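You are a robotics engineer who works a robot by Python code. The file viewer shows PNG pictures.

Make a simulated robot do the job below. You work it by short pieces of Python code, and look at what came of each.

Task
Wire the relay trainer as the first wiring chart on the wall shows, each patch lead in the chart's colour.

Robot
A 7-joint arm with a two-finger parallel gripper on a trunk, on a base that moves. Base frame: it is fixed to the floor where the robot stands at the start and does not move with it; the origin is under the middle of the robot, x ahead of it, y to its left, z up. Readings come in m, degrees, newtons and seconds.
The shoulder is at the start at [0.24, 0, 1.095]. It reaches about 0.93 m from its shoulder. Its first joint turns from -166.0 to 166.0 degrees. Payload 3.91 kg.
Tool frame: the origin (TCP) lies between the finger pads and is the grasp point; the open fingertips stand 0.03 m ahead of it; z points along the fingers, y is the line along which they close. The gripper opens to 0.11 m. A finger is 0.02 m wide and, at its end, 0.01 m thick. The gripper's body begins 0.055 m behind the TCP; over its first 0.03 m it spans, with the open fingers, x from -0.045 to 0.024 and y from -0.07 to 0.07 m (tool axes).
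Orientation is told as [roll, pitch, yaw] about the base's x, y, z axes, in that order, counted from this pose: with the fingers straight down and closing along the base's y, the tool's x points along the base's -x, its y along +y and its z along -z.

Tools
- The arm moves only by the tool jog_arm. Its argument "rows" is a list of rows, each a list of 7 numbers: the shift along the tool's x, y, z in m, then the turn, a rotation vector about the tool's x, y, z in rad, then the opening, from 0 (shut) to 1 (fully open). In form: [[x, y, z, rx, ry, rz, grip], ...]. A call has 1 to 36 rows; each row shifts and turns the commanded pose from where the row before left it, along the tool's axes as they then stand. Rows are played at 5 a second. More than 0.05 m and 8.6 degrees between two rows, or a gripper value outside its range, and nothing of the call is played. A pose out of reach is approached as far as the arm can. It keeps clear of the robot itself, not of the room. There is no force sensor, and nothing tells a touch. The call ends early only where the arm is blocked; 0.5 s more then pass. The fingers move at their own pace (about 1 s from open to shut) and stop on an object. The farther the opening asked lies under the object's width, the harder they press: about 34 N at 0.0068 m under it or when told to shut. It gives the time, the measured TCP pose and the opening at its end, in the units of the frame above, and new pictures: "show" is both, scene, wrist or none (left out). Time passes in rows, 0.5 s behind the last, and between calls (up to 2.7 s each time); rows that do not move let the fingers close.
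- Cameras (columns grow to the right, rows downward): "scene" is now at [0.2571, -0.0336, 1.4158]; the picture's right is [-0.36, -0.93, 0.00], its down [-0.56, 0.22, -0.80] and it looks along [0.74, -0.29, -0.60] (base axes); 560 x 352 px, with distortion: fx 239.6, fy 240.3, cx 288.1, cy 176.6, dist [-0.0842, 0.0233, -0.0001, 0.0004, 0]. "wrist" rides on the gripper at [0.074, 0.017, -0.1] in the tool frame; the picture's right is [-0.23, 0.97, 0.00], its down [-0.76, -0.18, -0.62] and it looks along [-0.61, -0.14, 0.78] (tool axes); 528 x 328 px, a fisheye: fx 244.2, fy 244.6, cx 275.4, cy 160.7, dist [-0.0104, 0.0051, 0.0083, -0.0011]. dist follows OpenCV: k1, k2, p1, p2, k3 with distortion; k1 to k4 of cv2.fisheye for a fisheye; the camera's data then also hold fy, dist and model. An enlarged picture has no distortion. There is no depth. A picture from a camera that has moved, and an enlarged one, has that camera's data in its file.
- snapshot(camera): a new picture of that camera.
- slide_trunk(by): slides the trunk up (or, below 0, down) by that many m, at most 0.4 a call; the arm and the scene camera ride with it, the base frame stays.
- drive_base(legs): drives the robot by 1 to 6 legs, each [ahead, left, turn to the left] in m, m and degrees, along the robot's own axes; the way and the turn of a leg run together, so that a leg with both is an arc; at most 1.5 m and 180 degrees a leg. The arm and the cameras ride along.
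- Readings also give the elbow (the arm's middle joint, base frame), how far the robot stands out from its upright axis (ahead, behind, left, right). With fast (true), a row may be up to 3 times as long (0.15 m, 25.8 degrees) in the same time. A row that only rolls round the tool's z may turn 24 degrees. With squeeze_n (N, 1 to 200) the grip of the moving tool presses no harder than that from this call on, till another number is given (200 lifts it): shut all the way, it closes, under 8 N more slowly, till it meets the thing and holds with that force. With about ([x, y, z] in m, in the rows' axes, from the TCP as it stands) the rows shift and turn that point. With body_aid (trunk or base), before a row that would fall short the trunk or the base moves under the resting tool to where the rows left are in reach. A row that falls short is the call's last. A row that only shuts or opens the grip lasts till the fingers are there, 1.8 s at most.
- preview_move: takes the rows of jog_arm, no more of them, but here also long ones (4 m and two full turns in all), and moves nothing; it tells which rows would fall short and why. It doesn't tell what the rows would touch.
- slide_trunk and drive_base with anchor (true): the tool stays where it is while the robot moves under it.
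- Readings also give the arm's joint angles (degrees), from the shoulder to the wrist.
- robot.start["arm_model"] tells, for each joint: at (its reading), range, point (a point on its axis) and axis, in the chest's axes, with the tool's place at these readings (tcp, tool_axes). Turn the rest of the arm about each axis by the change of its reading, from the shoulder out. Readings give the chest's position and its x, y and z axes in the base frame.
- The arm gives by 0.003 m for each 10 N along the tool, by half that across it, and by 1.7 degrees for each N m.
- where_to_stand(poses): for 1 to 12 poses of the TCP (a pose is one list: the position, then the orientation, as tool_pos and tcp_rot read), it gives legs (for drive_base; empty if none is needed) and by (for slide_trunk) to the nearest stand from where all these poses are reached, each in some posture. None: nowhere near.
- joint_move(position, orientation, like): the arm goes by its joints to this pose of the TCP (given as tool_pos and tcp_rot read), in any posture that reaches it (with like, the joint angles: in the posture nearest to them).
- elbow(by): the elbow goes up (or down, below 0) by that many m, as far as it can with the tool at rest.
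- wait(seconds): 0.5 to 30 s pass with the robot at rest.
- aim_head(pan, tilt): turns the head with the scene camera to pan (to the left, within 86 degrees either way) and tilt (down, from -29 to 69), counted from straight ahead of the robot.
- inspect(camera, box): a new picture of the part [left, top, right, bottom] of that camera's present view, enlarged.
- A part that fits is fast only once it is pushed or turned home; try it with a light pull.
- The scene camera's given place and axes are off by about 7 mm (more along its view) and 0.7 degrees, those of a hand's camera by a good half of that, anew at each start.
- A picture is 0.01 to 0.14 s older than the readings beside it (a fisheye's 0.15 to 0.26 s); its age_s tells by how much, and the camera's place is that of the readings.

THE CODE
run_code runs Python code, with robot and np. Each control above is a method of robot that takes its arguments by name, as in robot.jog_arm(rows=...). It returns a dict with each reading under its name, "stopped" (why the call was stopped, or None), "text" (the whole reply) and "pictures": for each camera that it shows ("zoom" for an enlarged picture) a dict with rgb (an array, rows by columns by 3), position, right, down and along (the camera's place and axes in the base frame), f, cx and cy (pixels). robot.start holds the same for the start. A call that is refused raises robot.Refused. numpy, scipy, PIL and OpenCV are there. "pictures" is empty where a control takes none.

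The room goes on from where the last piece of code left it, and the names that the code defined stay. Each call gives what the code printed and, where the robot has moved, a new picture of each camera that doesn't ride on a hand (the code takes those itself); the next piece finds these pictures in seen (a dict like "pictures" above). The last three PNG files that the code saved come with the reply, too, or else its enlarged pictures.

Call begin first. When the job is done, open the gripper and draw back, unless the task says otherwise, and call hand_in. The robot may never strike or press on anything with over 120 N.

Request:
begin()

```text
The code runs in /workdir/runs/start0.
t: 0.0
tool_pos: [0.5962, 0.2187, 1.0696]
tcp_rot: [0.0, 0.0, 0.1]
grip_width: 0.11
joint angles: [-87.9, 96.3, 66.2, 113.5, 74.0, 108.9, 150.3]
elbow: [0.2874, 0.3559, 1.1489]
trunk travel left (down, up): [-0.61, 0.072]
robot x, y, heading: [-0.0033, -0.0037, -0.0]
stands out: [0.645, 0.34, 0.422, 0.34]
chest position: [0.1406, 0.0003, 1.0955]
chest axes: [[1.0, 0.0, 0.0], [0.0, 1.0, 0.0], [0.0, 0.0, 1.0]]
head pan, tilt: [-21.1, 37.1]
at 0 s; pictures: scene
```

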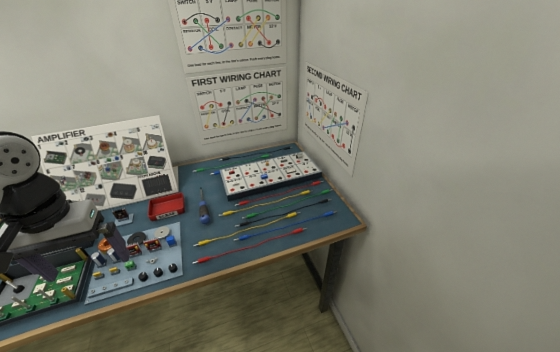

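```python
from PIL import Image
print(robot.start.keys())
for k,v in robot.start.items():
    if k!='pictures': print(k,v)
p=robot.start['pictures']['scene']
print({k:v for k,v in p.items() if k!='rgb'})
def save(p,n,s=1):
    im=Image.fromarray(p['rgb'])
    if s!=1: im=im.resize((int(im.width*s),int(im.height*s)),Image.LANCZOS)
    im.save(n)
z1=robot.inspect(camera='scene',box=[180,60,295,150])['pictures']['zoom']; save(z1,'a.png')
z2=robot.inspect(camera='scene',box=[210,140,330,210])['pictures']['zoom']; save(z2,'b.png')
z3=robot.inspect(camera='scene',box=[180,135,370,290])['pictures']['zoom']; save(z3,'c.png')
print(z1['rgb'].shape)
```

```text
dict_keys(['stopped', 'text', 't', 'tool_pos', 'tcp_rot', 'grip_width', 'joint angles', 'elbow', 'trunk travel left (down, up)', 'robot x, y, heading', 'stands out', 'chest position', 'chest axes', 'head pan, tilt', 'pictures', 'arm_model'])
stopped None
text t: 0.0
tool_pos: [0.5962, 0.2187, 1.0696]
tcp_rot: [0.0, 0.0, 0.1]
grip_width: 0.11
joint angles: [-87.9, 96.3, 66.2, 113.5, 74.0, 108.9, 150.3]
elbow: [0.2874, 0.3559, 1.1489]
trunk travel left (down, up): [-0.61, 0.072]
robot x, y, heading: [-0.0033, -0.0037, -0.0]
stands out: [0.645, 0.34, 0.422, 0.34]
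chest position: [0.1406, 0.0003, 1.0955]
chest axes: [[1.0, 0.0, 0.0], [0.0, 1.0, 0.0], [0.0, 0.0, 1.0]]
head pan, tilt: [-21.1, 37.1]
t 0.0
tool_pos [0.5962, 0.2187, 1.0696]
tcp_rot [0.0, 0.0, 0.1]
grip_width 0.11
joint angles [-87.9, 96.3, 66.2, 113.5, 74.0, 108.9, 150.3]
elbow [0.2874, 0.3559, 1.1489]
trunk travel left (down, up) [-0.61, 0.072]
robot x, y, heading [-0.0033, -0.0037, -0.0]
stands out [0.645, 0.34, 0.422, 0.34]
chest position [0.1406, 0.0003, 1.0955]
chest axes [[1.0, 0.0, 0.0], [0.0, 1.0, 0.0], [0.0, 0.0, 1.0]]
head pan, tilt [-21.1, 37.1]
arm_model {'at': [-87.86, 96.31, 66.19, 113.51, 73.99, 108.9, 150.34], 'range': [[-164.0, 164.0], [-66.0, 124.0], [-147.0, 147.0], [2.0, 147.0], [-164.0, 164.0], [-115.0, 115.0], [-172.0, 172.0]], 'point': [[0.1, 0.0, 0.1], [0.1, 0.0, 0.0], [0.104, 0.1073, 0.0119], [0.1455, 0.3548, 0.0537], [0.2543, 0.3319, 0.1003], [0.4555, 0.2173, 0.1796], [0.4555, 0.2173, 0.1096]], 'axis': [[0.0, 0.0, -1.0], [0.9993, -0.0373, 0.0], [0.0371, 0.9932, 0.1099], [0.4071, 0.0855, -0.9094], [0.8221, -0.4682, 0.324], [0.4949, 0.8689, -0.0001], [0.0, -0.0001, -1.0]], 'slides': [False, False, False, False, False, False, False], 'tcp': [0.4555, 0.2173, -0.0254], 'tool_axes': [[-1.0, 0.0001, 0.0], [0.0001, 1.0, -0.0001], [0.0, -0.0001, -1.0]]}
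{'position': array([ 0.2571, -0.0336,  1.4158]), 'right': array([-0.3599, -0.933 ,  0.    ]), 'down': array([-0.5632,  0.2172, -0.7973]), 'along': array([ 0.7439, -0.2869, -0.6036]), 'f': 239.6, 'cx': 288.1, 'cy': 176.6, 'fy': 240.3, 'dist': array([-0.0842,  0.0233, -0.0001,  0.0004,  0.    ]), 'model': 'radial', 'age_s': 0.038}
(350, 560, 3)
at 0 s; pictures: a.png, b.png, c.png
```

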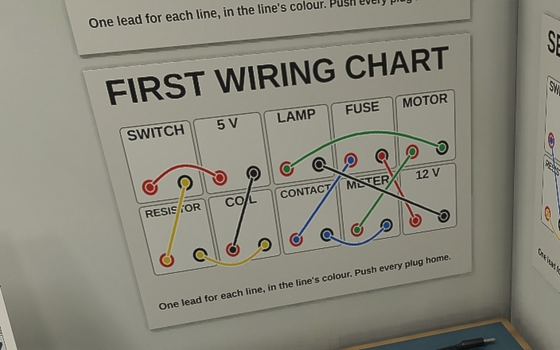

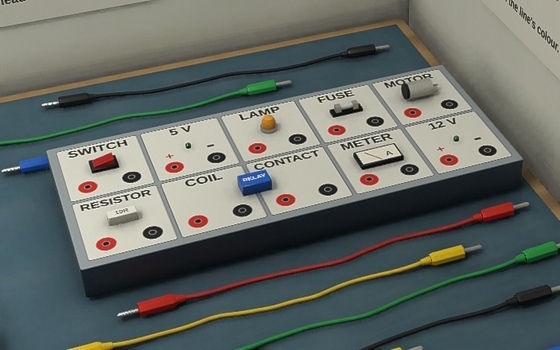

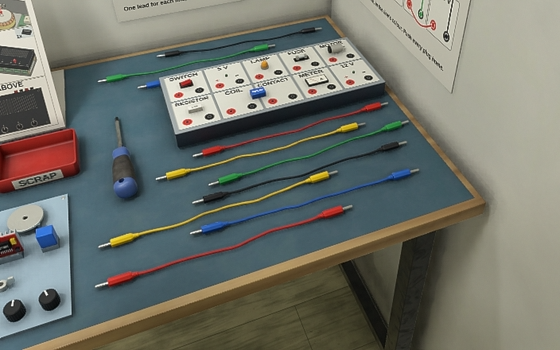

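```python
z1=robot.inspect(camera='scene',box=[195,78,285,135])['pictures']['zoom']; save(z1,'a.png',2)
z2=robot.inspect(camera='scene',box=[160,0,300,80])['pictures']['zoom']; save(z2,'b.png')
r=robot.snapshot(camera='wrist'); save(r['pictures']['wrist'],'c.png',2)
print({k:v for k,v in r['pictures']['wrist'].items() if k!='rgb'})
print({k:v for k,v in z1.items() if k!='rgb'})
```

```text
{'position': array([0.5217, 0.2349, 1.1697]), 'right': array([ 2.284e-01,  9.735e-01, -4.000e-04]), 'down': array([ 0.7618, -0.1785,  0.6228]), 'along': array([ 0.6063, -0.1425, -0.7823]), 'f': 244.2, 'cx': 275.4, 'cy': 160.7, 'fy': 244.6, 'dist': array([-0.0104,  0.0051,  0.0083, -0.0011]), 'model': 'fisheye', 'age_s': 0.208}
{'position': array([ 0.2571, -0.0336,  1.4158]), 'right': array([-0.3599, -0.933 ,  0.    ]), 'down': array([-0.5632,  0.2172, -0.7973]), 'along': array([ 0.7439, -0.2869, -0.6036]), 'f': 1412.6, 'cx': 571.0, 'cy': 595.1, 'age_s': 0.038}
at 0 s; pictures: a.png, b.png, c.png
```

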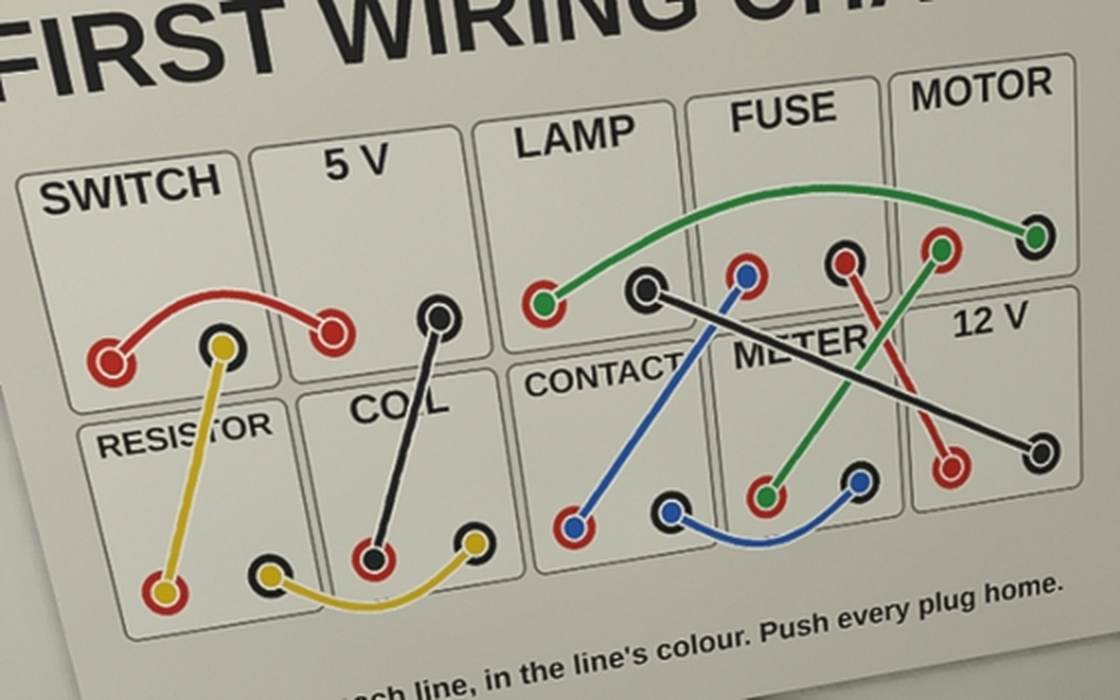

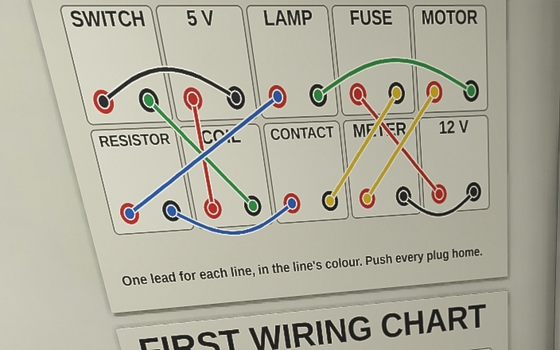

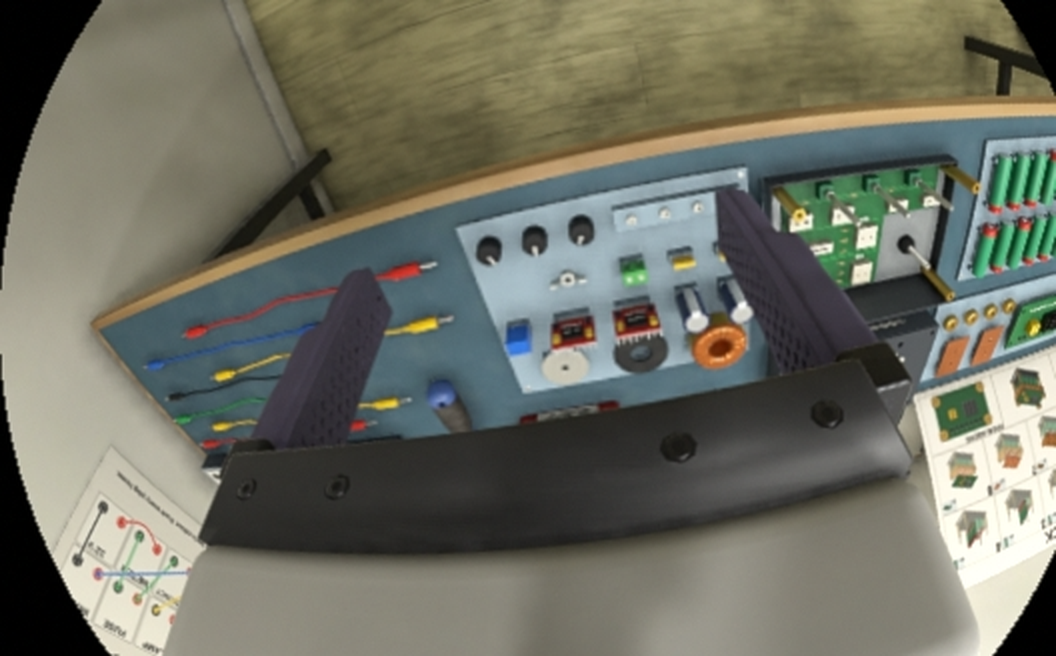

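```python
import time, cv2
from scipy.spatial.transform import Rotation as Rot
np.set_printoptions(precision=4,suppress=True,linewidth=160)
def Kmat(p): return np.array([[p['f'],0,p['cx']],[0,p.get('fy',p['f']),p['cy']],[0,0,1.]])
def camR(p):
    R=np.array([p['right'],p['down'],p['along']],float).T
    u,s,vt=np.linalg.svd(R); return u@vt
def undist(p,uv):
    uv=np.array(uv,float).reshape(-1,1,2)
    m=p.get('model')
    if m=='fisheye': n=cv2.fisheye.undistortPoints(uv,Kmat(p),np.array(p['dist'],float))
    elif m=='radial': n=cv2.undistortPoints(uv,Kmat(p),np.array(p['dist'],float))
    else: n=(uv-[p['cx'],p['cy']])/p['f']
    n=n.reshape(-1,2); d=np.c_[n,np.ones(len(n))]
    return d/np.linalg.norm(d,axis=1)[:,None]
def ray(p,uv):
    return np.array(p['position'],float),(camR(p)@undist(p,uv).T).T
def onz(p,uv,z):
    o,d=ray(p,uv); t=(z-o[2])/d[:,2]; P=o+d*t[:,None]
    return P[0] if len(P)==1 else P
def projc(p,C):
    C=np.array(C,float).reshape(-1,3); m=p.get('model')
    if m=='fisheye':
        r=np.hypot(C[:,0],C[:,1])+1e-12; th=np.arctan2(r,C[:,2]); k=p['dist']
        td=th*(1+k[0]*th**2+k[1]*th**4+k[2]*th**6+k[3]*th**8)
        n=C[:,:2]*(td/r)[:,None]
    else:
        n=C[:,:2]/C[:,2:3]
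        if m=='radial':
            k1,k2,p1,p2,k3=p['dist']; x,y=n[:,0],n[:,1]; r2=x*x+y*y; f=1+k1*r2+k2*r2**2+k3*r2**3
            n=np.c_[x*f+2*p1*x*y+p2*(r2+2*x*x), y*f+p1*(r2+2*y*y)+2*p2*x*y]
    return n*[p['f'],p.get('fy',p['f'])]+[p['cx'],p['cy']]
def proj(p,P):
    P=np.array(P,float).reshape(-1,3)
    return projc(p,(P-p['position'])@camR(p))
def tri(obs):
    A=np.zeros((3,3));b=np.zeros(3);L=[]
    for p,uv in obs:
        o,d=ray(p,uv);d=d[0];M=np.eye(3)-np.outer(d,d);A+=M;b+=M@o;L.append((M,o))
    X=np.linalg.solve(A,b)
    return X,np.array([np.linalg.norm(M@(X-o)) for M,o in L])
w0=r['pictures']['wrist']; s0=robot.start['pictures']['scene']
print(tri([(w0,[92/2,324/2]),(s0,[367,227])]))
print(tri([(w0,[437/2,265/2]),(s0,[192,262])]))
print(tri([(w0,[441/2,393/2]),(s0,[205,219])]))
print(tri([(w0,[488/2,250/2]),(s0,[173,268])]))
```

```text
(array([ 0.6657, -0.4797,  0.7923]), array([0.0016, 0.0016]))
(array([0.7178, 0.0855, 0.8118]), array([0.0028, 0.0028]))
(array([0.8707, 0.0305, 0.8155]), array([0.004, 0.004]))
(array([0.7101, 0.1364, 0.8198]), array([0.0026, 0.0026]))
at 0 s; pictures: none, as the robot has not moved
```

```python
for n,uv in dict(cornerFR=(367,227),cornerBR=(298,143),front_left=(0,345),trFL=(226,201),trFR=(323,177),redL=(192,262),redR=(303,231),blkL=(219,160),blkR=(289,148),grnL=(193,171),sd=(204,221)).items():
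    print(n,onz(s0,uv,0.80))
for n,uv in dict(T0=(88,187),T1=(131,177),T9=(450,105),B0=(106,244),B9=(488,150)).items():
    print(n,onz(z3,(0,0),0.8)*0 if False else '', end='')
z2=robot.inspect(camera='scene',box=[210,140,330,210])['pictures']['zoom']
for n,uv in dict(T0=(88,187),T1=(131,177),T2=(173,167),T9=(450,105),B0=(106,244),B9=(488,150),pin=(118,316),body0=(137,309),body1=(176,300),pinR=(528,205)).items():
    print(n,onz(z2,uv,0.84 if n[0] in 'TB' else 0.805))
```

```text
cornerFR [ 0.6589 -0.4732  0.8   ]
cornerBR [ 1.2684 -0.4792  0.8   ]
front_left [0.6579 0.5217 0.8   ]
trFL [ 0.9584 -0.0527  0.8   ]
trFR [ 0.9599 -0.4639  0.8   ]
redL [0.7302 0.0873 0.8   ]
redR [ 0.7226 -0.2656  0.8   ]
blkL [ 1.2544 -0.0683  0.8   ]
blkR [ 1.2374 -0.4166  0.8   ]
grnL [1.2069 0.0542 0.8   ]
sd [0.884  0.0365 0.8   ]
T0 T1 T9 B0 B9 T0 [ 1.0459 -0.0834  0.84  ]
T1 [ 1.0469 -0.1206  0.84  ]
T2 [ 1.0481 -0.1579  0.84  ]
T9 [ 1.0511 -0.4258  0.84  ]
B0 [ 0.9651 -0.0838  0.84  ]
B9 [ 0.9719 -0.4269  0.84  ]
pin [ 0.9172 -0.0794  0.805 ]
body0 [ 0.9197 -0.095   0.805 ]
body1 [ 0.9188 -0.1263  0.805 ]
pinR [ 0.9266 -0.4468  0.805 ]
at 0 s; pictures: 008_zoom.png
```

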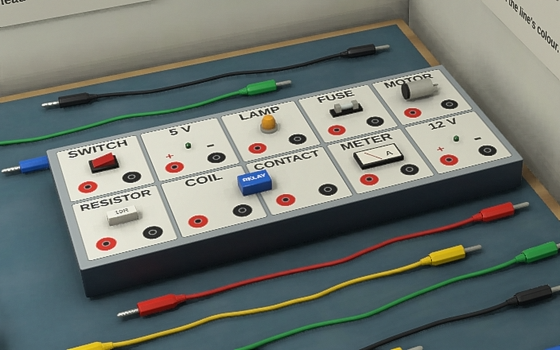

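```python
r1=robot.aim_head(pan=-35,tilt=65); s1=r1['pictures']['scene']; save(s1,'a.png',2)
r2=robot.aim_head(pan=20,tilt=60); s2=r2['pictures']['scene']; save(s2,'b.png',2)
r3=robot.aim_head(pan=-20,tilt=10); s3=r3['pictures']['scene']; save(s3,'c.png',2)
print(r3['text'])
```

```text
t: 4.5
tool_pos: [0.5962, 0.2187, 1.0696]
tcp_rot: [0.0, 0.0, 0.1]
grip_width: 0.11
joint angles: [-87.9, 96.3, 66.2, 113.5, 74.0, 108.9, 150.3]
elbow: [0.2874, 0.3559, 1.1489]
trunk travel left (down, up): [-0.61, 0.072]
robot x, y, heading: [-0.0033, -0.0037, -0.0]
stands out: [0.645, 0.34, 0.422, 0.34]
chest position: [0.1406, 0.0003, 1.0955]
chest axes: [[1.0, 0.0, 0.0], [0.0, 1.0, 0.0], [0.0, 0.0, 1.0]]
head pan, tilt: [-19.9, 10.1]
at 5 s; pictures: scene, a.png, b.png, c.png
```

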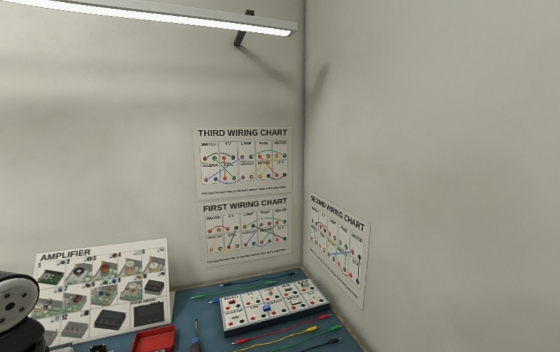

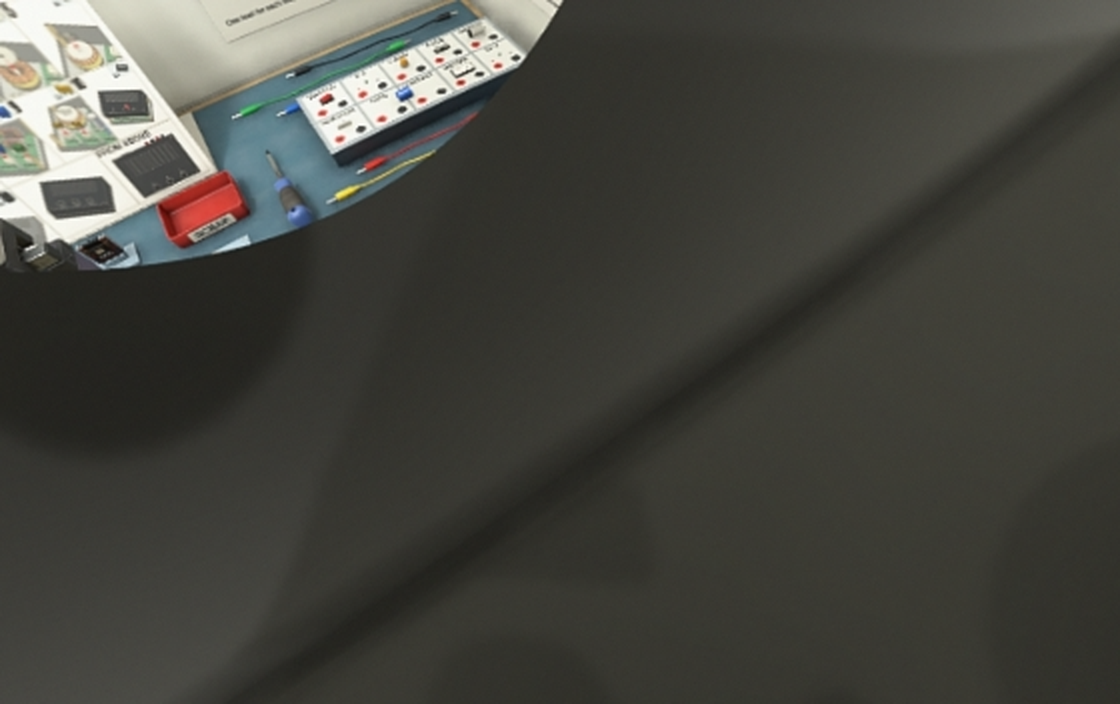

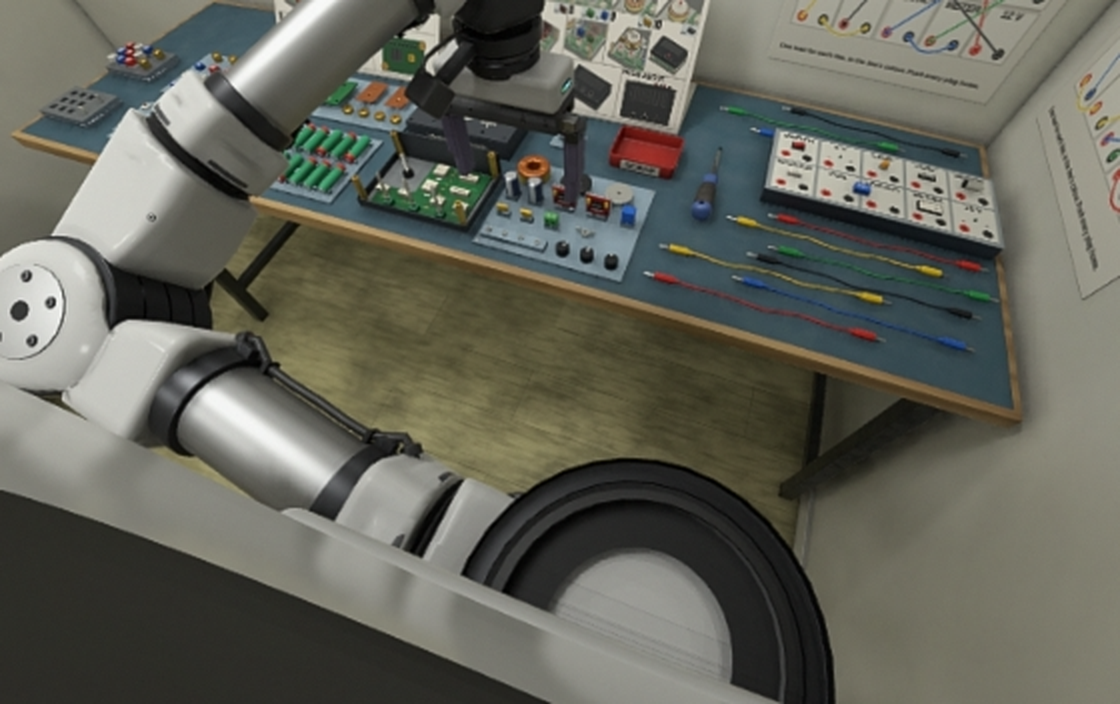

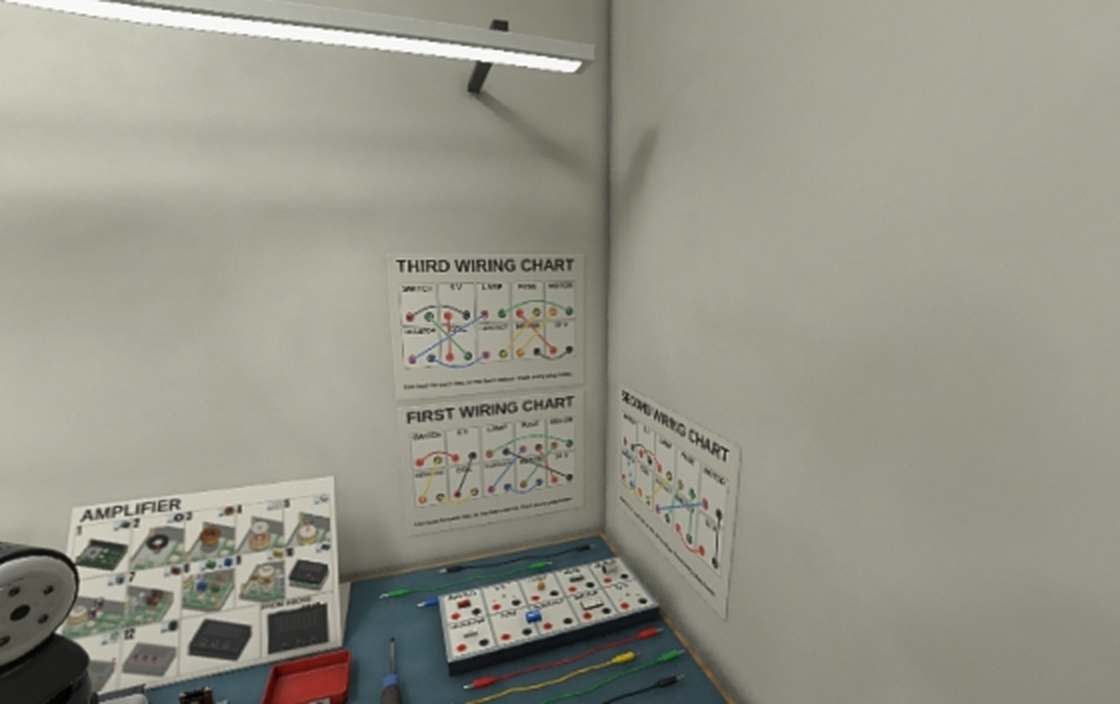

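```python
from scipy.optimize import least_squares
AM=robot.start['arm_model']
Q0=np.radians(AM['at']); PT=np.array(AM['point']); AX=np.array(AM['axis']); AX/=np.linalg.norm(AX,axis=1)[:,None]
RNG=np.radians(AM['range']); TCP0=np.array(AM['tcp']); TA0=np.array(AM['tool_axes']).T
R0=np.diag([-1.,1,-1])
def rpy2R(a): return Rot.from_euler('xyz',a,degrees=True).as_matrix()@R0
def R2rpy(R): return Rot.from_matrix(R@R0.T).as_euler('xyz',degrees=True)
def rv(v): return Rot.from_rotvec(v).as_matrix()
def fk(q,full=False):
    R=np.eye(3);t=np.zeros(3);pts=[];axs=[]
    for i in range(7):
        pts.append(R@PT[i]+t);axs.append(R@AX[i])
        Ri=cv2.Rodrigues(AX[i]*(q[i]-Q0[i]))[0]; ti=PT[i]-Ri@PT[i]
        t=R@ti+t;R=R@Ri
    if full: return R@TCP0+t,R@TA0,np.array(pts),np.array(axs)
    return R@TCP0+t,R@TA0
p,R,pts,axs=fk(np.zeros(7),True); print(p,R,pts,axs,sep='\n')
S={'st':r3}
def upd(r):
    S['st']=r
    if r.get('stopped'): print('STOPPED:',r['stopped'])
    return r
def pos(): return np.array(S['st']['tool_pos'],float)
def ori(): return rpy2R(S['st']['tcp_rot'])
def qnow(): return np.radians(S['st']['joint angles'])
def chest(): return np.array(S['st']['chest position']),np.array(S['st']['chest axes']).T
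def unit(v): v=np.array(v,float); return v/np.linalg.norm(v)
def Rzx(z,x):
    z=unit(z);x=np.array(x,float);x=unit(x-z*(x@z));return np.array([x,np.cross(z,x),z]).T
def Rpick(d,a):
    # d: horizontal direction of the pin; a: tool elevation (deg); camera on the upper side
    d=unit([d[0],d[1],0]);a=np.radians(a)
    return Rzx(d*np.cos(a)-np.array([0,0,np.sin(a)]),d*np.sin(a)+np.array([0,0,np.cos(a)]))
def Rins(az,a):
    # az: azimuth (deg) toward which the gripper leans (camera side); a: lean from the vertical
    l=np.array([np.cos(np.radians(az)),np.sin(np.radians(az)),0]);a=np.radians(a)
    return Rzx(-l*np.sin(a)-np.array([0,0,np.cos(a)]),l*np.cos(a)-np.array([0,0,np.sin(a)]))
def ik(P,R,q0,ch=None,it=60):
    c,Rc=ch if ch is not None else chest()
    Pt=Rc.T@(P-c);Rt=Rc.T@R;q=np.array(q0,float)
    for k in range(it):
        p,Rq,pts,axs=fk(q,True)
        e=np.r_[Pt-p,0.3*cv2.Rodrigues(Rt@Rq.T)[0].ravel()]
        n=np.linalg.norm(e)
        if n<2e-4: break
        J=np.r_[np.cross(axs,p-pts).T,0.3*axs.T]
        if n>0.1: e*=0.1/n
        w=np.ones(7)
        for _ in range(2):
            Jw=J*w
            dq=w*(Jw.T@np.linalg.solve(Jw@Jw.T+2e-4*np.eye(6),e))
            bad=((q+dq<RNG[:,0])|(q+dq>RNG[:,1]))
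            if not bad.any(): break
            w[bad]=0
        q=np.clip(q+dq,RNG[:,0],RNG[:,1])
    return q,n
def ikall(P,R,ch=None,N=40):
    out=[];rng=np.random.default_rng(0)
    c,Rc=ch if ch is not None else chest()
    for k in range(N):
        q,n=ik(P,R,rng.uniform(RNG[:,0],RNG[:,1]),ch)
        if n<1e-3:
            pts=fk(q,True)[2]@Rc.T+c
            out.append((np.degrees(np.min(np.minimum(q-RNG[:,0],RNG[:,1]-q))),np.degrees(q),pts[3]))
    out.sort(key=lambda t:-t[0]); return out
for bx in (0.15,0.28):
  ch=(np.array([0.14+bx,-0.08,1.12]),np.eye(3))
  print('base',bx)
  for n,P,R in [('pickR',[0.85,-0.38,0.83],Rpick([0,-1],30)),('pickL',[0.85,-0.05,0.83],Rpick([0,1],30)),('ins180',[1.03,-0.3,0.88],Rins(180,30)),('ins90',[1.03,-0.4,0.88],Rins(90,30)),('far',[1.25,-0.2,0.83],Rpick([0,-1],90))]:
    o=ikall(np.array(P),R,ch)
    print(n,len(o))
    for t in o[:3]: print('   ',round(t[0]),t[1].round(),t[2].round(2))
```

```text
[ 0.0999  0.0001 -0.925 ]
[[-1.  0.  0.]
 [ 0.  1.  0.]
 [-0.  0. -1.]]
[[ 0.1     0.      0.1   ]
 [ 0.1     0.      0.    ]
 [ 0.1     0.     -0.108 ]
 [ 0.1352 -0.     -0.36  ]
 [ 0.0999  0.     -0.4753]
 [ 0.0999  0.     -0.72  ]
 [ 0.0999  0.     -0.79  ]]
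[[ 0.      0.     -1.    ]
 [ 0.     -1.      0.    ]
 [-0.     -0.     -1.    ]
 [-0.0001 -1.     -0.0001]
 [ 0.      0.0001 -1.    ]
 [ 0.     -1.     -0.0001]
 [ 0.      0.     -1.    ]]
base 0.15
pickR 26
    46 [-41.  50.  86. 101.  90.  52.  45.] [0.62 0.08 0.89]
    43 [-33.  31.  63. 101. 105.  72.  48.] [0.57 0.   0.82]
    43 [-33.  31.  63. 101. 105.  72.  48.] [0.57 0.   0.82]
pickL 27
    46 [ 73.  59. -92. 100. -65.  69. -73.] [ 0.51 -0.36  0.93]
    30 [ 71.  42. -76. 100.  99. -85. 112.] [ 0.5  -0.3   0.86]
    24 [ 68.  36. -69. 100.  94. -91. 113.] [ 0.5  -0.27  0.84]
ins180 28
    45 [ 63.  72. -78.  84.  61. -70.  18.] [ 0.58 -0.37  1.01]
    38 [ 64.  86. -95.  84.  75. -57.  24.] [ 0.58 -0.39  1.09]
    37 [ 60.  62. -66.  84.  52. -78.  12.] [ 0.58 -0.35  0.97]
ins90 22
    44 [ -7.  79.  80.  52. -98. -71.  50.] [ 0.75 -0.07  1.06]
    44 [ -7.  79.  79.  52. -97. -71.  50.] [ 0.75 -0.07  1.06]
    44 [  -7.   80.   82.   52. -100.  -70.   50.] [ 0.75 -0.07  1.06]
far 0
base 0.28
pickR 25
    23 [-41.  85. 119. 124. 106.   9.   6.] [0.81 0.13 1.07]
    23 [ 85.  -0. -65. 124. 125.  91.  51.] [ 0.55 -0.09  0.76]
    23 [-90.   1. 110. 124. 125.  91.  51.] [ 0.55 -0.09  0.76]
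pickL 21
    13 [  80.   93. -124.  123.  151.  -37.   80.] [ 0.61 -0.43  1.12]
    10 [105.  20. -92. 123. -93. 105. -64.] [ 0.52 -0.21  0.78]
    8 [105.  19. -91. 123. -94. 107. -64.] [ 0.52 -0.2   0.78]
ins180 24
    36 [ 84.  68. -84. 111.  59. -76.  23.] [ 0.59 -0.41  0.99]
    30 [-26.  94. 102. 111. -58. -76. -92.] [0.86 0.05 1.14]
    23 [ 77.  47. -65. 111.  45. -92.  10.] [ 0.61 -0.34  0.89]
ins90 29
    44 [-22.  80.  89.  90. -93. -63.  25.] [0.86 0.02 1.06]
    41 [-21.  70.  79.  90. -82. -74.  26.] [0.85 0.01 1.  ]
    33 [-19.  61.  69.  90. -74. -82.  28.] [ 0.84 -0.01  0.96]
far 0
at 5 s; pictures: none, as the robot has not moved
```

```python
G={'g':1.0}
def rows_to(P0,Ra,P1,Rb,g,step=0.04,astep=7.5):
    w=Rot.from_matrix(Ra.T@Rb).as_rotvec()
    n=max(1,int(np.ceil(np.linalg.norm(P1-P0)/step-1e-9)),int(np.ceil(np.degrees(np.linalg.norm(w))/astep-1e-9)))
    rows=[];R=Ra.copy()
    for i in range(n):
        rows.append([float(v) for v in np.r_[R.T@(P1-P0)/n,w/n,g]]);R=R@rv(w/n)
    return rows
def path_rows(wps,step=0.04,astep=7.5,g=None):
    g=G['g'] if g is None else g
    P,R=pos(),ori();rows=[]
    for wp in wps:
        P1=np.array(wp[0],float) if wp[0] is not None else P; R1=wp[1] if len(wp)>1 and wp[1] is not None else R
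        st=wp[2] if len(wp)>2 else step
        rows+=rows_to(P,R,P1,R1,g,st,astep);P,R=P1,R1
    return rows,P,R
def go(wps,step=0.04,astep=7.5,g=None,quiet=False,**kw):
    if g is not None: G['g']=g
    rows,P,R=path_rows(wps,step,astep)
    for i in range(0,len(rows),36):
        r=upd(robot.jog_arm(rows=rows[i:i+36],**kw))
        if r['stopped']: break
    e=pos()-P;ea=np.degrees(Rot.from_matrix(ori()@R.T).as_rotvec())
    if not quiet: print('at',pos(),'err mm',(e*1000).round(1),'deg',ea.round(1),'w',r['grip_width'],'q',r['joint angles'],'elb',np.round(r['elbow'],2))
    return not r['stopped']
def pv(wps):
    P,R=pos(),ori();rows=[]
    for wp in wps:
        P1=np.array(wp[0],float) if wp[0] is not None else P; R1=wp[1] if len(wp)>1 and wp[1] is not None else R
        rows+=rows_to(P,R,P1,R1,G['g'],0.1,20);P,R=P1,R1
    print(robot.preview_move(rows=rows)['text'])
def grip(g,n=1,**kw):
    G['g']=g; r=upd(robot.jog_arm(rows=[[0,0,0,0,0,0,g]]*n,**kw)); print('grip',r['grip_width']); return r['grip_width']
def tag(p):
    p['P']=pos();p['R']=ori();return p
def snap(c='wrist'): return tag(robot.snapshot(camera=c)['pictures'][c])
def zoom(c,box): return tag(robot.inspect(camera=c,box=[int(round(b)) for b in box])['pictures']['zoom'])
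upd(robot.aim_head(pan=-10,tilt=45))
r=upd(robot.drive_base(legs=[[0.17,-0.06,0]]));print(r['text'])
```

```text
t: 7.8
tool_pos: [0.7677, 0.1587, 1.0697]
tcp_rot: [0.0, 0.0, 0.2]
grip_width: 0.11
joint angles: [-87.9, 96.3, 66.2, 113.5, 74.0, 108.9, 150.3]
elbow: [0.4605, 0.2965, 1.1509]
trunk travel left (down, up): [-0.61, 0.072]
robot x, y, heading: [0.1762, -0.0582, 0.2]
stands out: [0.645, 0.34, 0.422, 0.34]
chest position: [0.315, -0.0601, 1.0948]
chest axes: [[1.0, 0.001, -0.0003], [-0.001, 1.0, 0.0002], [0.0003, -0.0002, 1.0]]
head pan, tilt: [-10.1, 45.0]
at 8 s; pictures: scene
```

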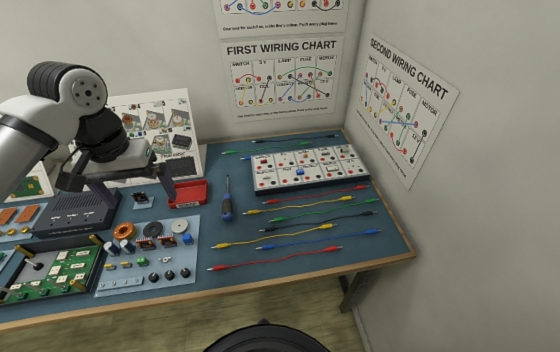

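```python
s4=r['pictures']['scene']
ov0=zoom('scene',[195,120,425,275]); save(ov0,'a.png',2)
print(go([([0.9,-0.2,1.05],Rpick([1,0],90)@rv([0,0,np.pi]))]))
w1=snap(); save(w1,'b.png',2)
```

```text
at [ 0.9003 -0.1985  1.0488] err mm [ 0.3  1.5 -1.2] deg [0.1 0.1 0.2] w 0.11 q [-34.9, 109.4, 83.6, 96.6, 69.9, 94.0, 116.4] elb [0.71 0.11 1.22]
True
at 10 s; pictures: scene, a.png, b.png
```

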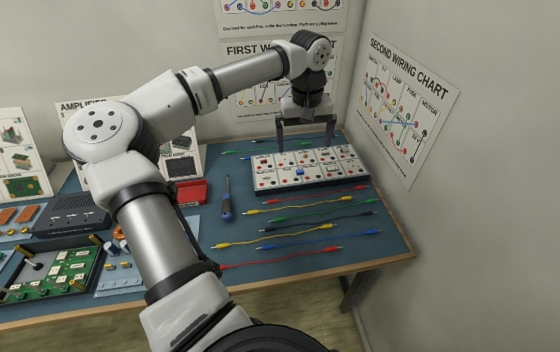

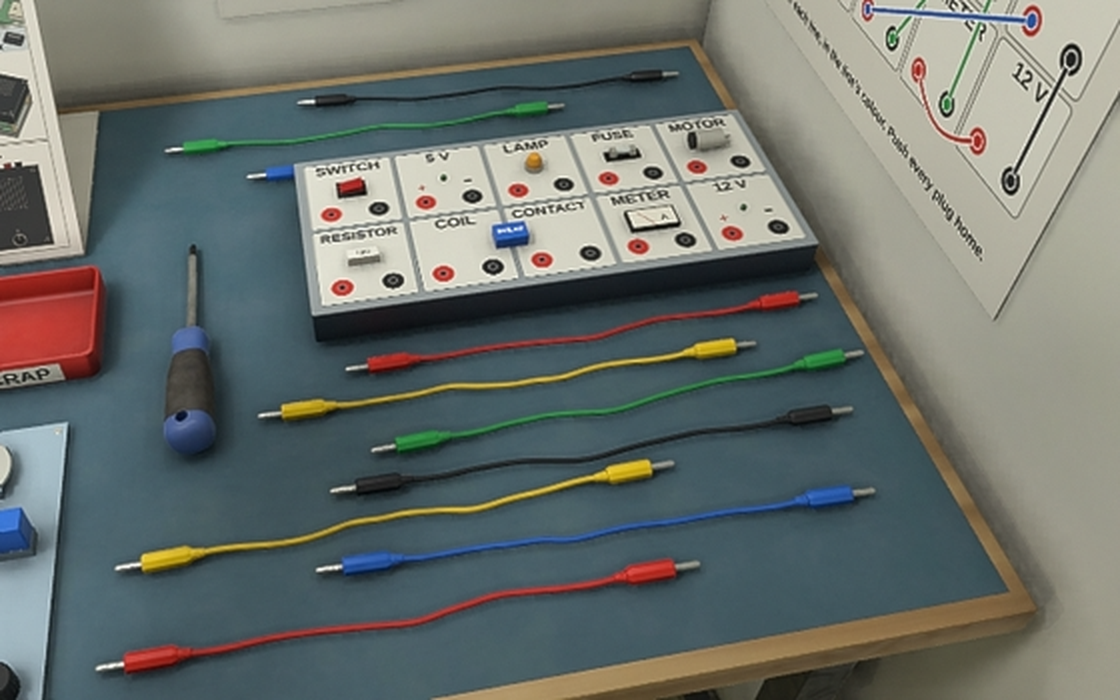

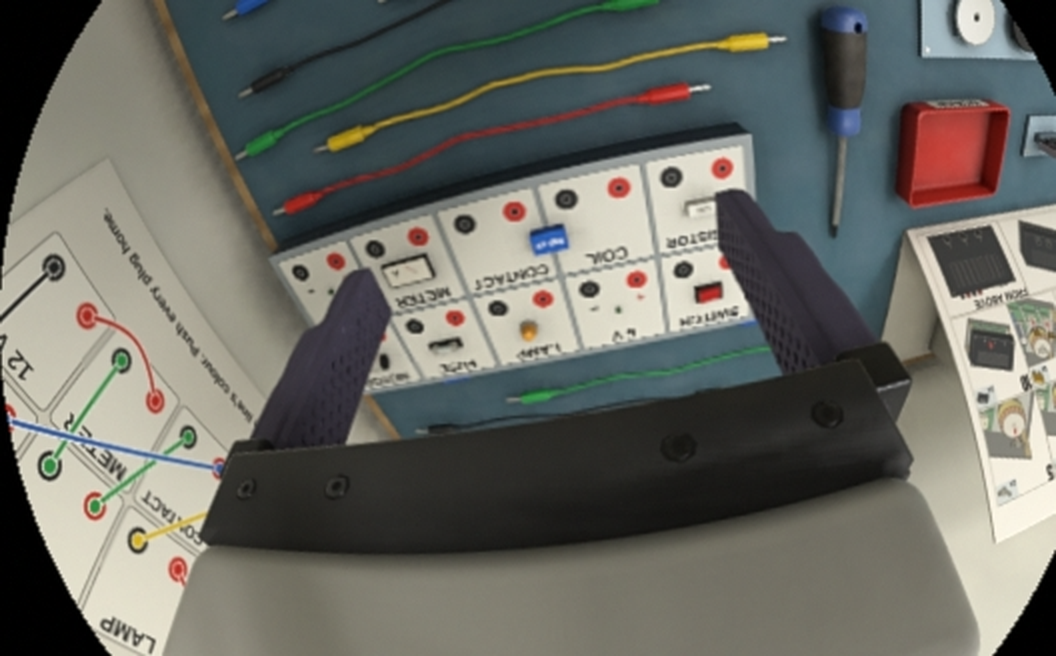

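```python
za=zoom('wrist',[300,20,400,82]); save(za,'a.png',2)
zb=zoom('wrist',[270,70,380,138]); save(zb,'b.png',2)
zc=zoom('scene',[240,25,380,160]); save(zc,'c.png',2)
print({k:v for k,v in zb.items() if k!='rgb'},zb['rgb'].shape,zc['rgb'].shape)
print({k:v for k,v in w1.items() if k!='rgb'})
```

```text
{'position': array([ 0.8282, -0.1832,  1.1492]), 'right': array([0.2259, 0.9742, 0.0028]), 'down': array([ 0.7623, -0.1786,  0.622 ]), 'along': array([ 0.6064, -0.1384, -0.783 ]), 'f': 1043.7, 'cx': 24.2, 'cy': 530.3, 'age_s': 0.219, 'P': array([ 0.9003, -0.1985,  1.0488]), 'R': array([[-1.    , -0.0035, -0.0018],
       [-0.0035,  1.    ,  0.0017],
       [ 0.0017,  0.0017, -1.    ]])} (528, 528, 3) (350, 560, 3)
{'position': array([ 0.8282, -0.1832,  1.1492]), 'right': array([0.2259, 0.9742, 0.0028]), 'down': array([ 0.7623, -0.1786,  0.622 ]), 'along': array([ 0.6064, -0.1384, -0.783 ]), 'f': 244.2, 'cx': 275.4, 'cy': 160.7, 'fy': 244.6, 'dist': array([-0.0104,  0.0051,  0.0083, -0.0011]), 'model': 'fisheye', 'age_s': 0.219, 'P': array([ 0.9003, -0.1985,  1.0488]), 'R': array([[-1.    , -0.0035, -0.0018],
       [-0.0035,  1.    ,  0.0017],
       [ 0.0017,  0.0017, -1.    ]])}
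at 10 s; pictures: a.png, b.png, c.png
```

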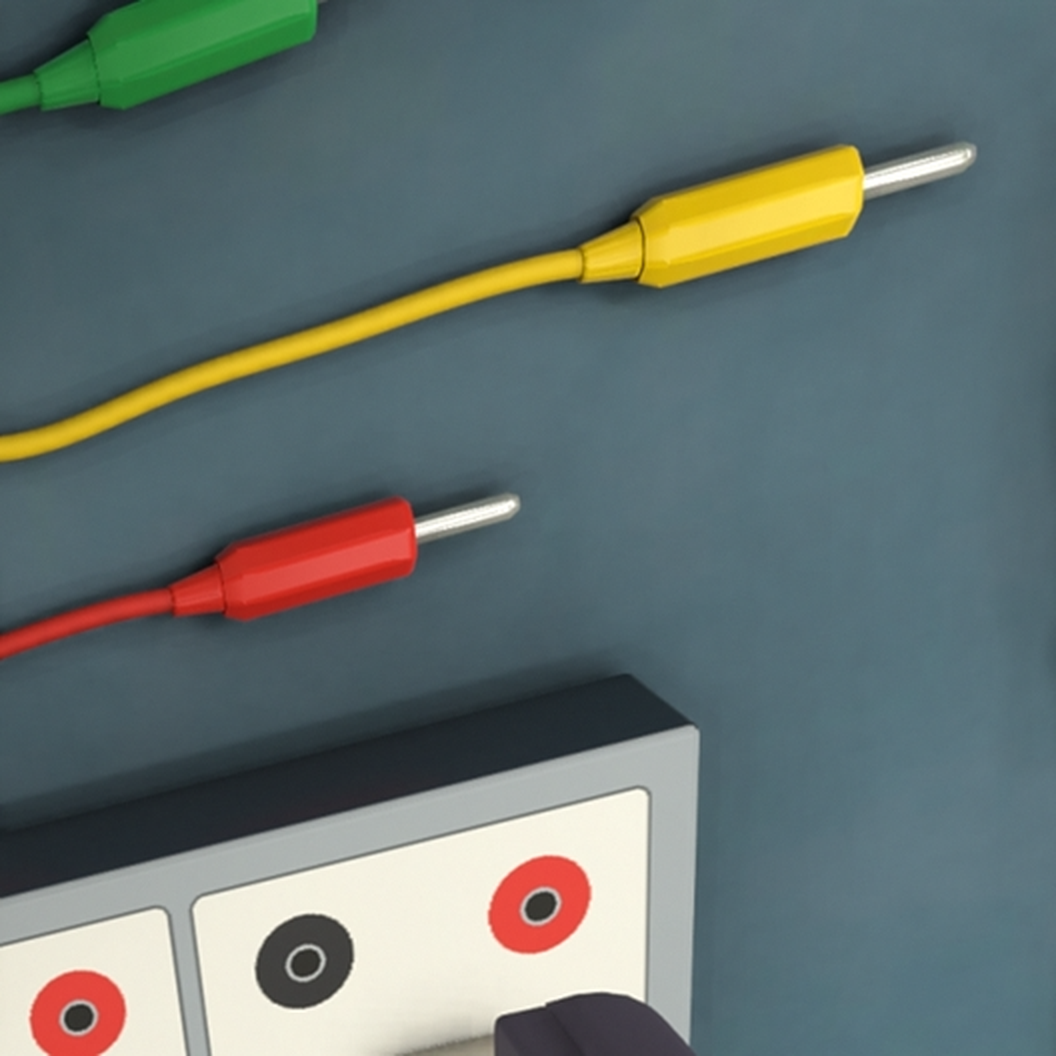

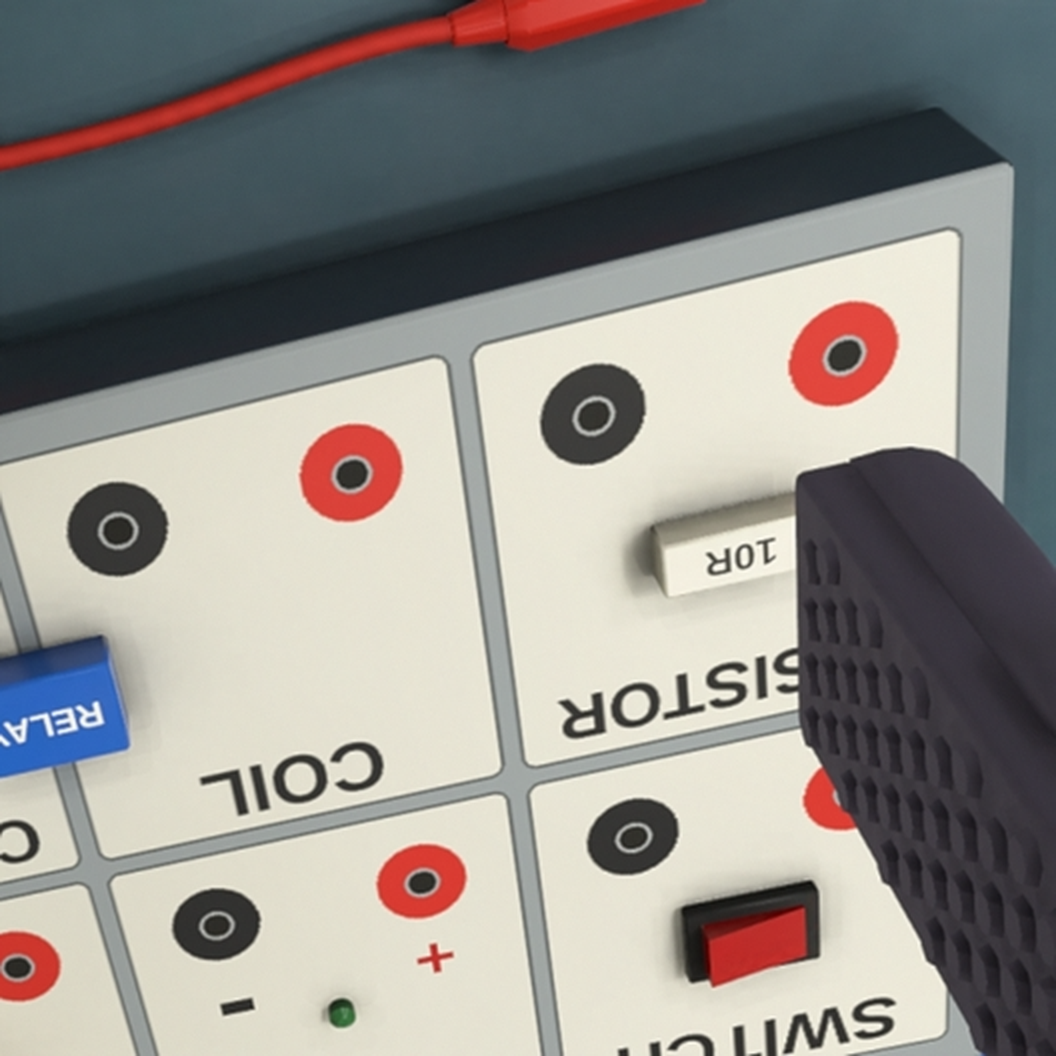

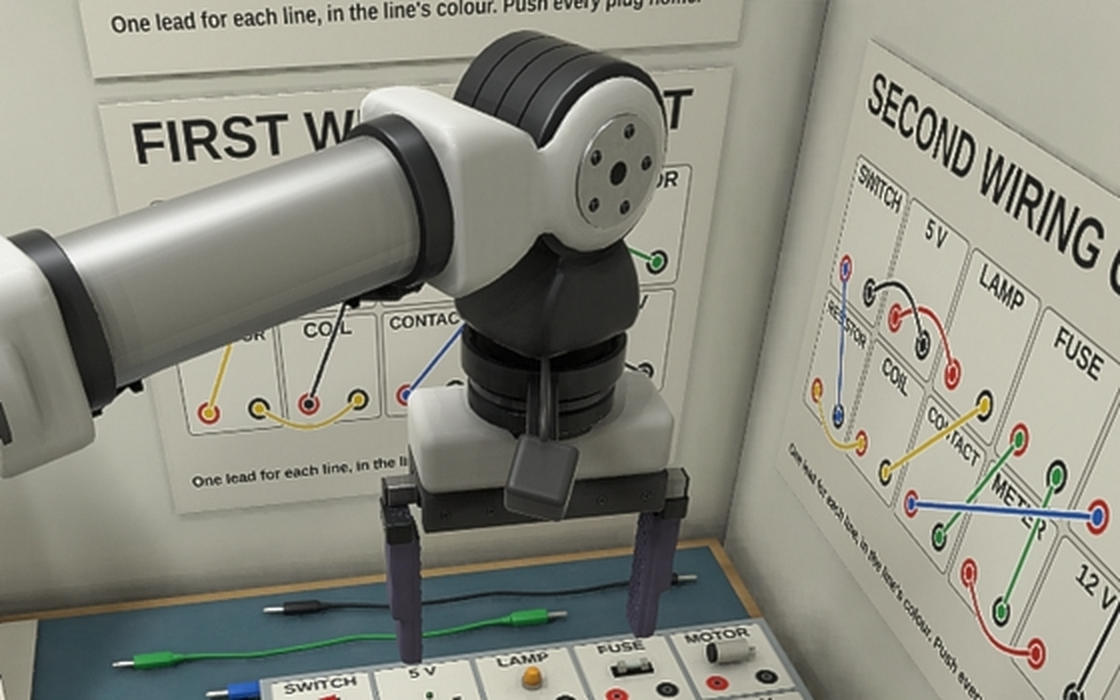

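```python
def zoomat(c,P,half,ref=None):
    ref=ref or snap(c)
    u,v=proj(ref,P)[0];H,W=ref['rgb'].shape[:2]
    hw=half;hh=half*(H/W if c=='scene' else 1)
    b=[max(0,u-hw),max(0,v-hh),min(W,u+hw),min(H,v+hh)]
    return zoom(c,b)
def ortho(p,x0,x1,y0,y1,z,res=0.0005):
    xs=np.arange(x1,x0,-res);ys=np.arange(y1,y0,-res)
    X,Y=np.meshgrid(xs,ys,indexing='ij')
    uv=proj(p,np.c_[X.ravel(),Y.ravel(),np.full(X.size,z)]).astype(np.float32)
    return cv2.remap(np.ascontiguousarray(p['rgb']),uv[:,0].reshape(X.shape),uv[:,1].reshape(X.shape),cv2.INTER_LINEAR)
print(tri([(zb,[843/2,355/2]),(ov0,[342/2,287/2])]))
print(tri([(zb,[632/2,837/2]),(ov0,[379/2,208/2])]))
print(tri([(w1,[301/2,272/2]),(ov0,[778/2,227/2])]))
print(tri([(za,[974/2,153/2]),(ov0,[259/2,415/2])]))
def Rdown(yaw=0,pitch=0,roll=0): return rpy2R([roll,pitch,yaw])
CAL=[]
def collect():
    w=snap();zs=[]
    for y in (-0.13,-0.255,-0.38):
        u,v=proj(w,[1.005,y,0.835])[0]
        if 30<u<500 and 10<v<230:
            zs.append(zoomat('wrist',[1.005,y,0.835],62,w))
    CAL.append((w,zs))
for P,R in [([0.98,-0.2,1.0],Rdown(0,10)),([1.0,-0.32,0.98],Rdown(0,15)),([0.97,-0.15,0.96],Rdown(-25,10)),([1.0,-0.25,1.0],Rdown(-60,15)),([1.0,-0.33,0.98],Rdown(-90,10))]:
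    go([(P,R)]);collect()
ims=[w['rgb'] for w,zs in CAL]; ims.append(ims[0]*0)
Image.fromarray(np.vstack([np.hstack(ims[i:i+2]) for i in (0,2,4)])).save('a.png')
```

```text
(array([ 0.9705, -0.0855,  0.8304]), array([0.0041, 0.0041]))
(array([ 1.051 , -0.1229,  0.8319]), array([0.0038, 0.0038]))
(array([ 0.9703, -0.4243,  0.8401]), array([0.0008, 0.0008]))
(array([ 0.8843, -0.0166,  0.8028]), array([0.004, 0.004]))
at [ 0.9809 -0.2005  1.0016] err mm [ 0.9 -0.5  1.6] deg [-0.2  0.2 -0.4] w 0.11 q [-22.7, 102.8, 90.7, 70.7, 70.0, 100.2, 131.1] elb [0.75 0.04 1.17]
at [ 0.9957 -0.322   0.9809] err mm [-4.3 -2.   0.9] deg [ 0.2 -0.3  0. ] w 0.11 q [0.1, 99.1, 93.6, 44.8, 70.6, 104.4, 133.5] elb [ 0.77 -0.09  1.15]
at [ 0.9727 -0.1473  0.9558] err mm [ 2.7  2.7 -4.2] deg [-0.2 -0.1 -0.3] w 0.11 q [-29.3, 99.9, 92.6, 78.2, 75.8, 98.4, 156.4] elb [0.74 0.08 1.15]
at [ 0.987  -0.2039  0.9829] err mm [-13.   46.1 -17.1] deg [-1.8 -1.4 16.7] w 0.11 q [-17.8, 96.8, 85.5, 67.4, 83.9, 109.3, 172.8] elb [0.76 0.02 1.14]
at [ 0.9888 -0.2042  0.9815] err mm [-11.2 125.8   1.5] deg [ 2.8  0.8 46.3] w 0.11 q [-17.1, 92.2, 79.2, 67.7, 90.8, 113.6, 172.7] elb [0.76 0.01 1.12]
at 16 s; pictures: scene, a.png
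```

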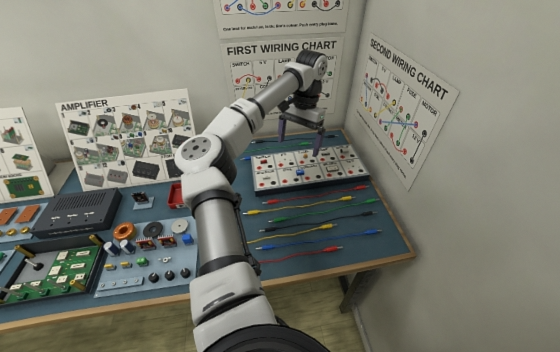

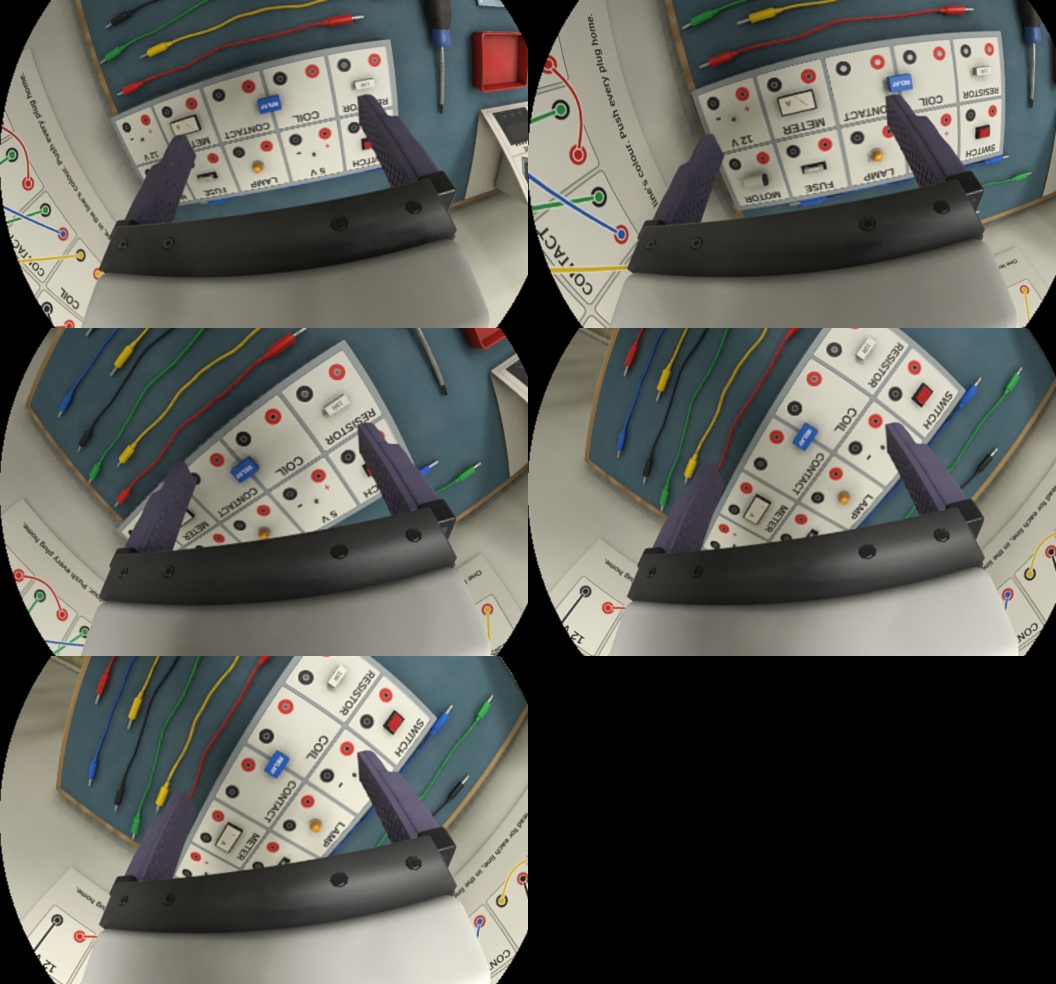

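```python
print(S['st']['text'])
for i in range(2):
    r=upd(robot.wait(seconds=0.5));print(r['tool_pos'],r['tcp_rot'])
r=upd(robot.jog_arm(rows=[[0,0,0,0,0,0,1]]));print(r['tool_pos'],r['tcp_rot'])
c,Rc=chest();p,R=fk(qnow());print(c+Rc@p,R2rpy(Rc@R))
pv([([0.9,-0.2,1.0],Rdown(0,10))])
pv([([0.9,-0.2,1.0],Rdown(-90,10))])
```

```text
t: 15.9
tool_pos: [0.9888, -0.2042, 0.9815]
tcp_rot: [0.4, 12.8, -43.6]
grip_width: 0.11
joint angles: [-17.1, 92.2, 79.2, 67.7, 90.8, 113.6, 172.7]
elbow: [0.7649, 0.0144, 1.1172]
out of reach, approached as far as the arm can: row 1 (row 1: joint 6, 7 at its end (1 is at the shoulder); short by 0.017 m and 6.0 degrees)
joints allow a turn about the tool's z of: [0.0, -340.0]
trunk travel left (down, up): [-0.61, 0.072]
robot x, y, heading: [0.1767, -0.0584, 0.2]
stands out: [0.901, 0.34, 0.34, 0.34]
chest position: [0.3145, -0.0588, 1.0955]
chest axes: [[1.0, 0.0011, 0.0002], [-0.0011, 1.0, 0.0001], [-0.0002, -0.0001, 1.0]]
head pan, tilt: [-10.1, 45.0]
[0.9889, -0.2041, 0.9812] [0.2, 12.8, -43.6]
[0.9889, -0.2042, 0.9812] [0.2, 12.8, -43.6]
[0.9889, -0.2042, 0.9813] [0.2, 12.8, -43.6]
[ 0.9882 -0.2042  0.9824] [  0.2824  12.8438 -43.6264]
every row is in reach
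would fall short: row 1, 2, 3 (row 1: joint 6, 7 at its end (1 is at the shoulder); short by 0.03 m and 16.0 degrees; another posture of the arm reaches the last pose; with body_aid the robot looks for a place from which the rows are in reach)
at 17 s; pictures: scene
```

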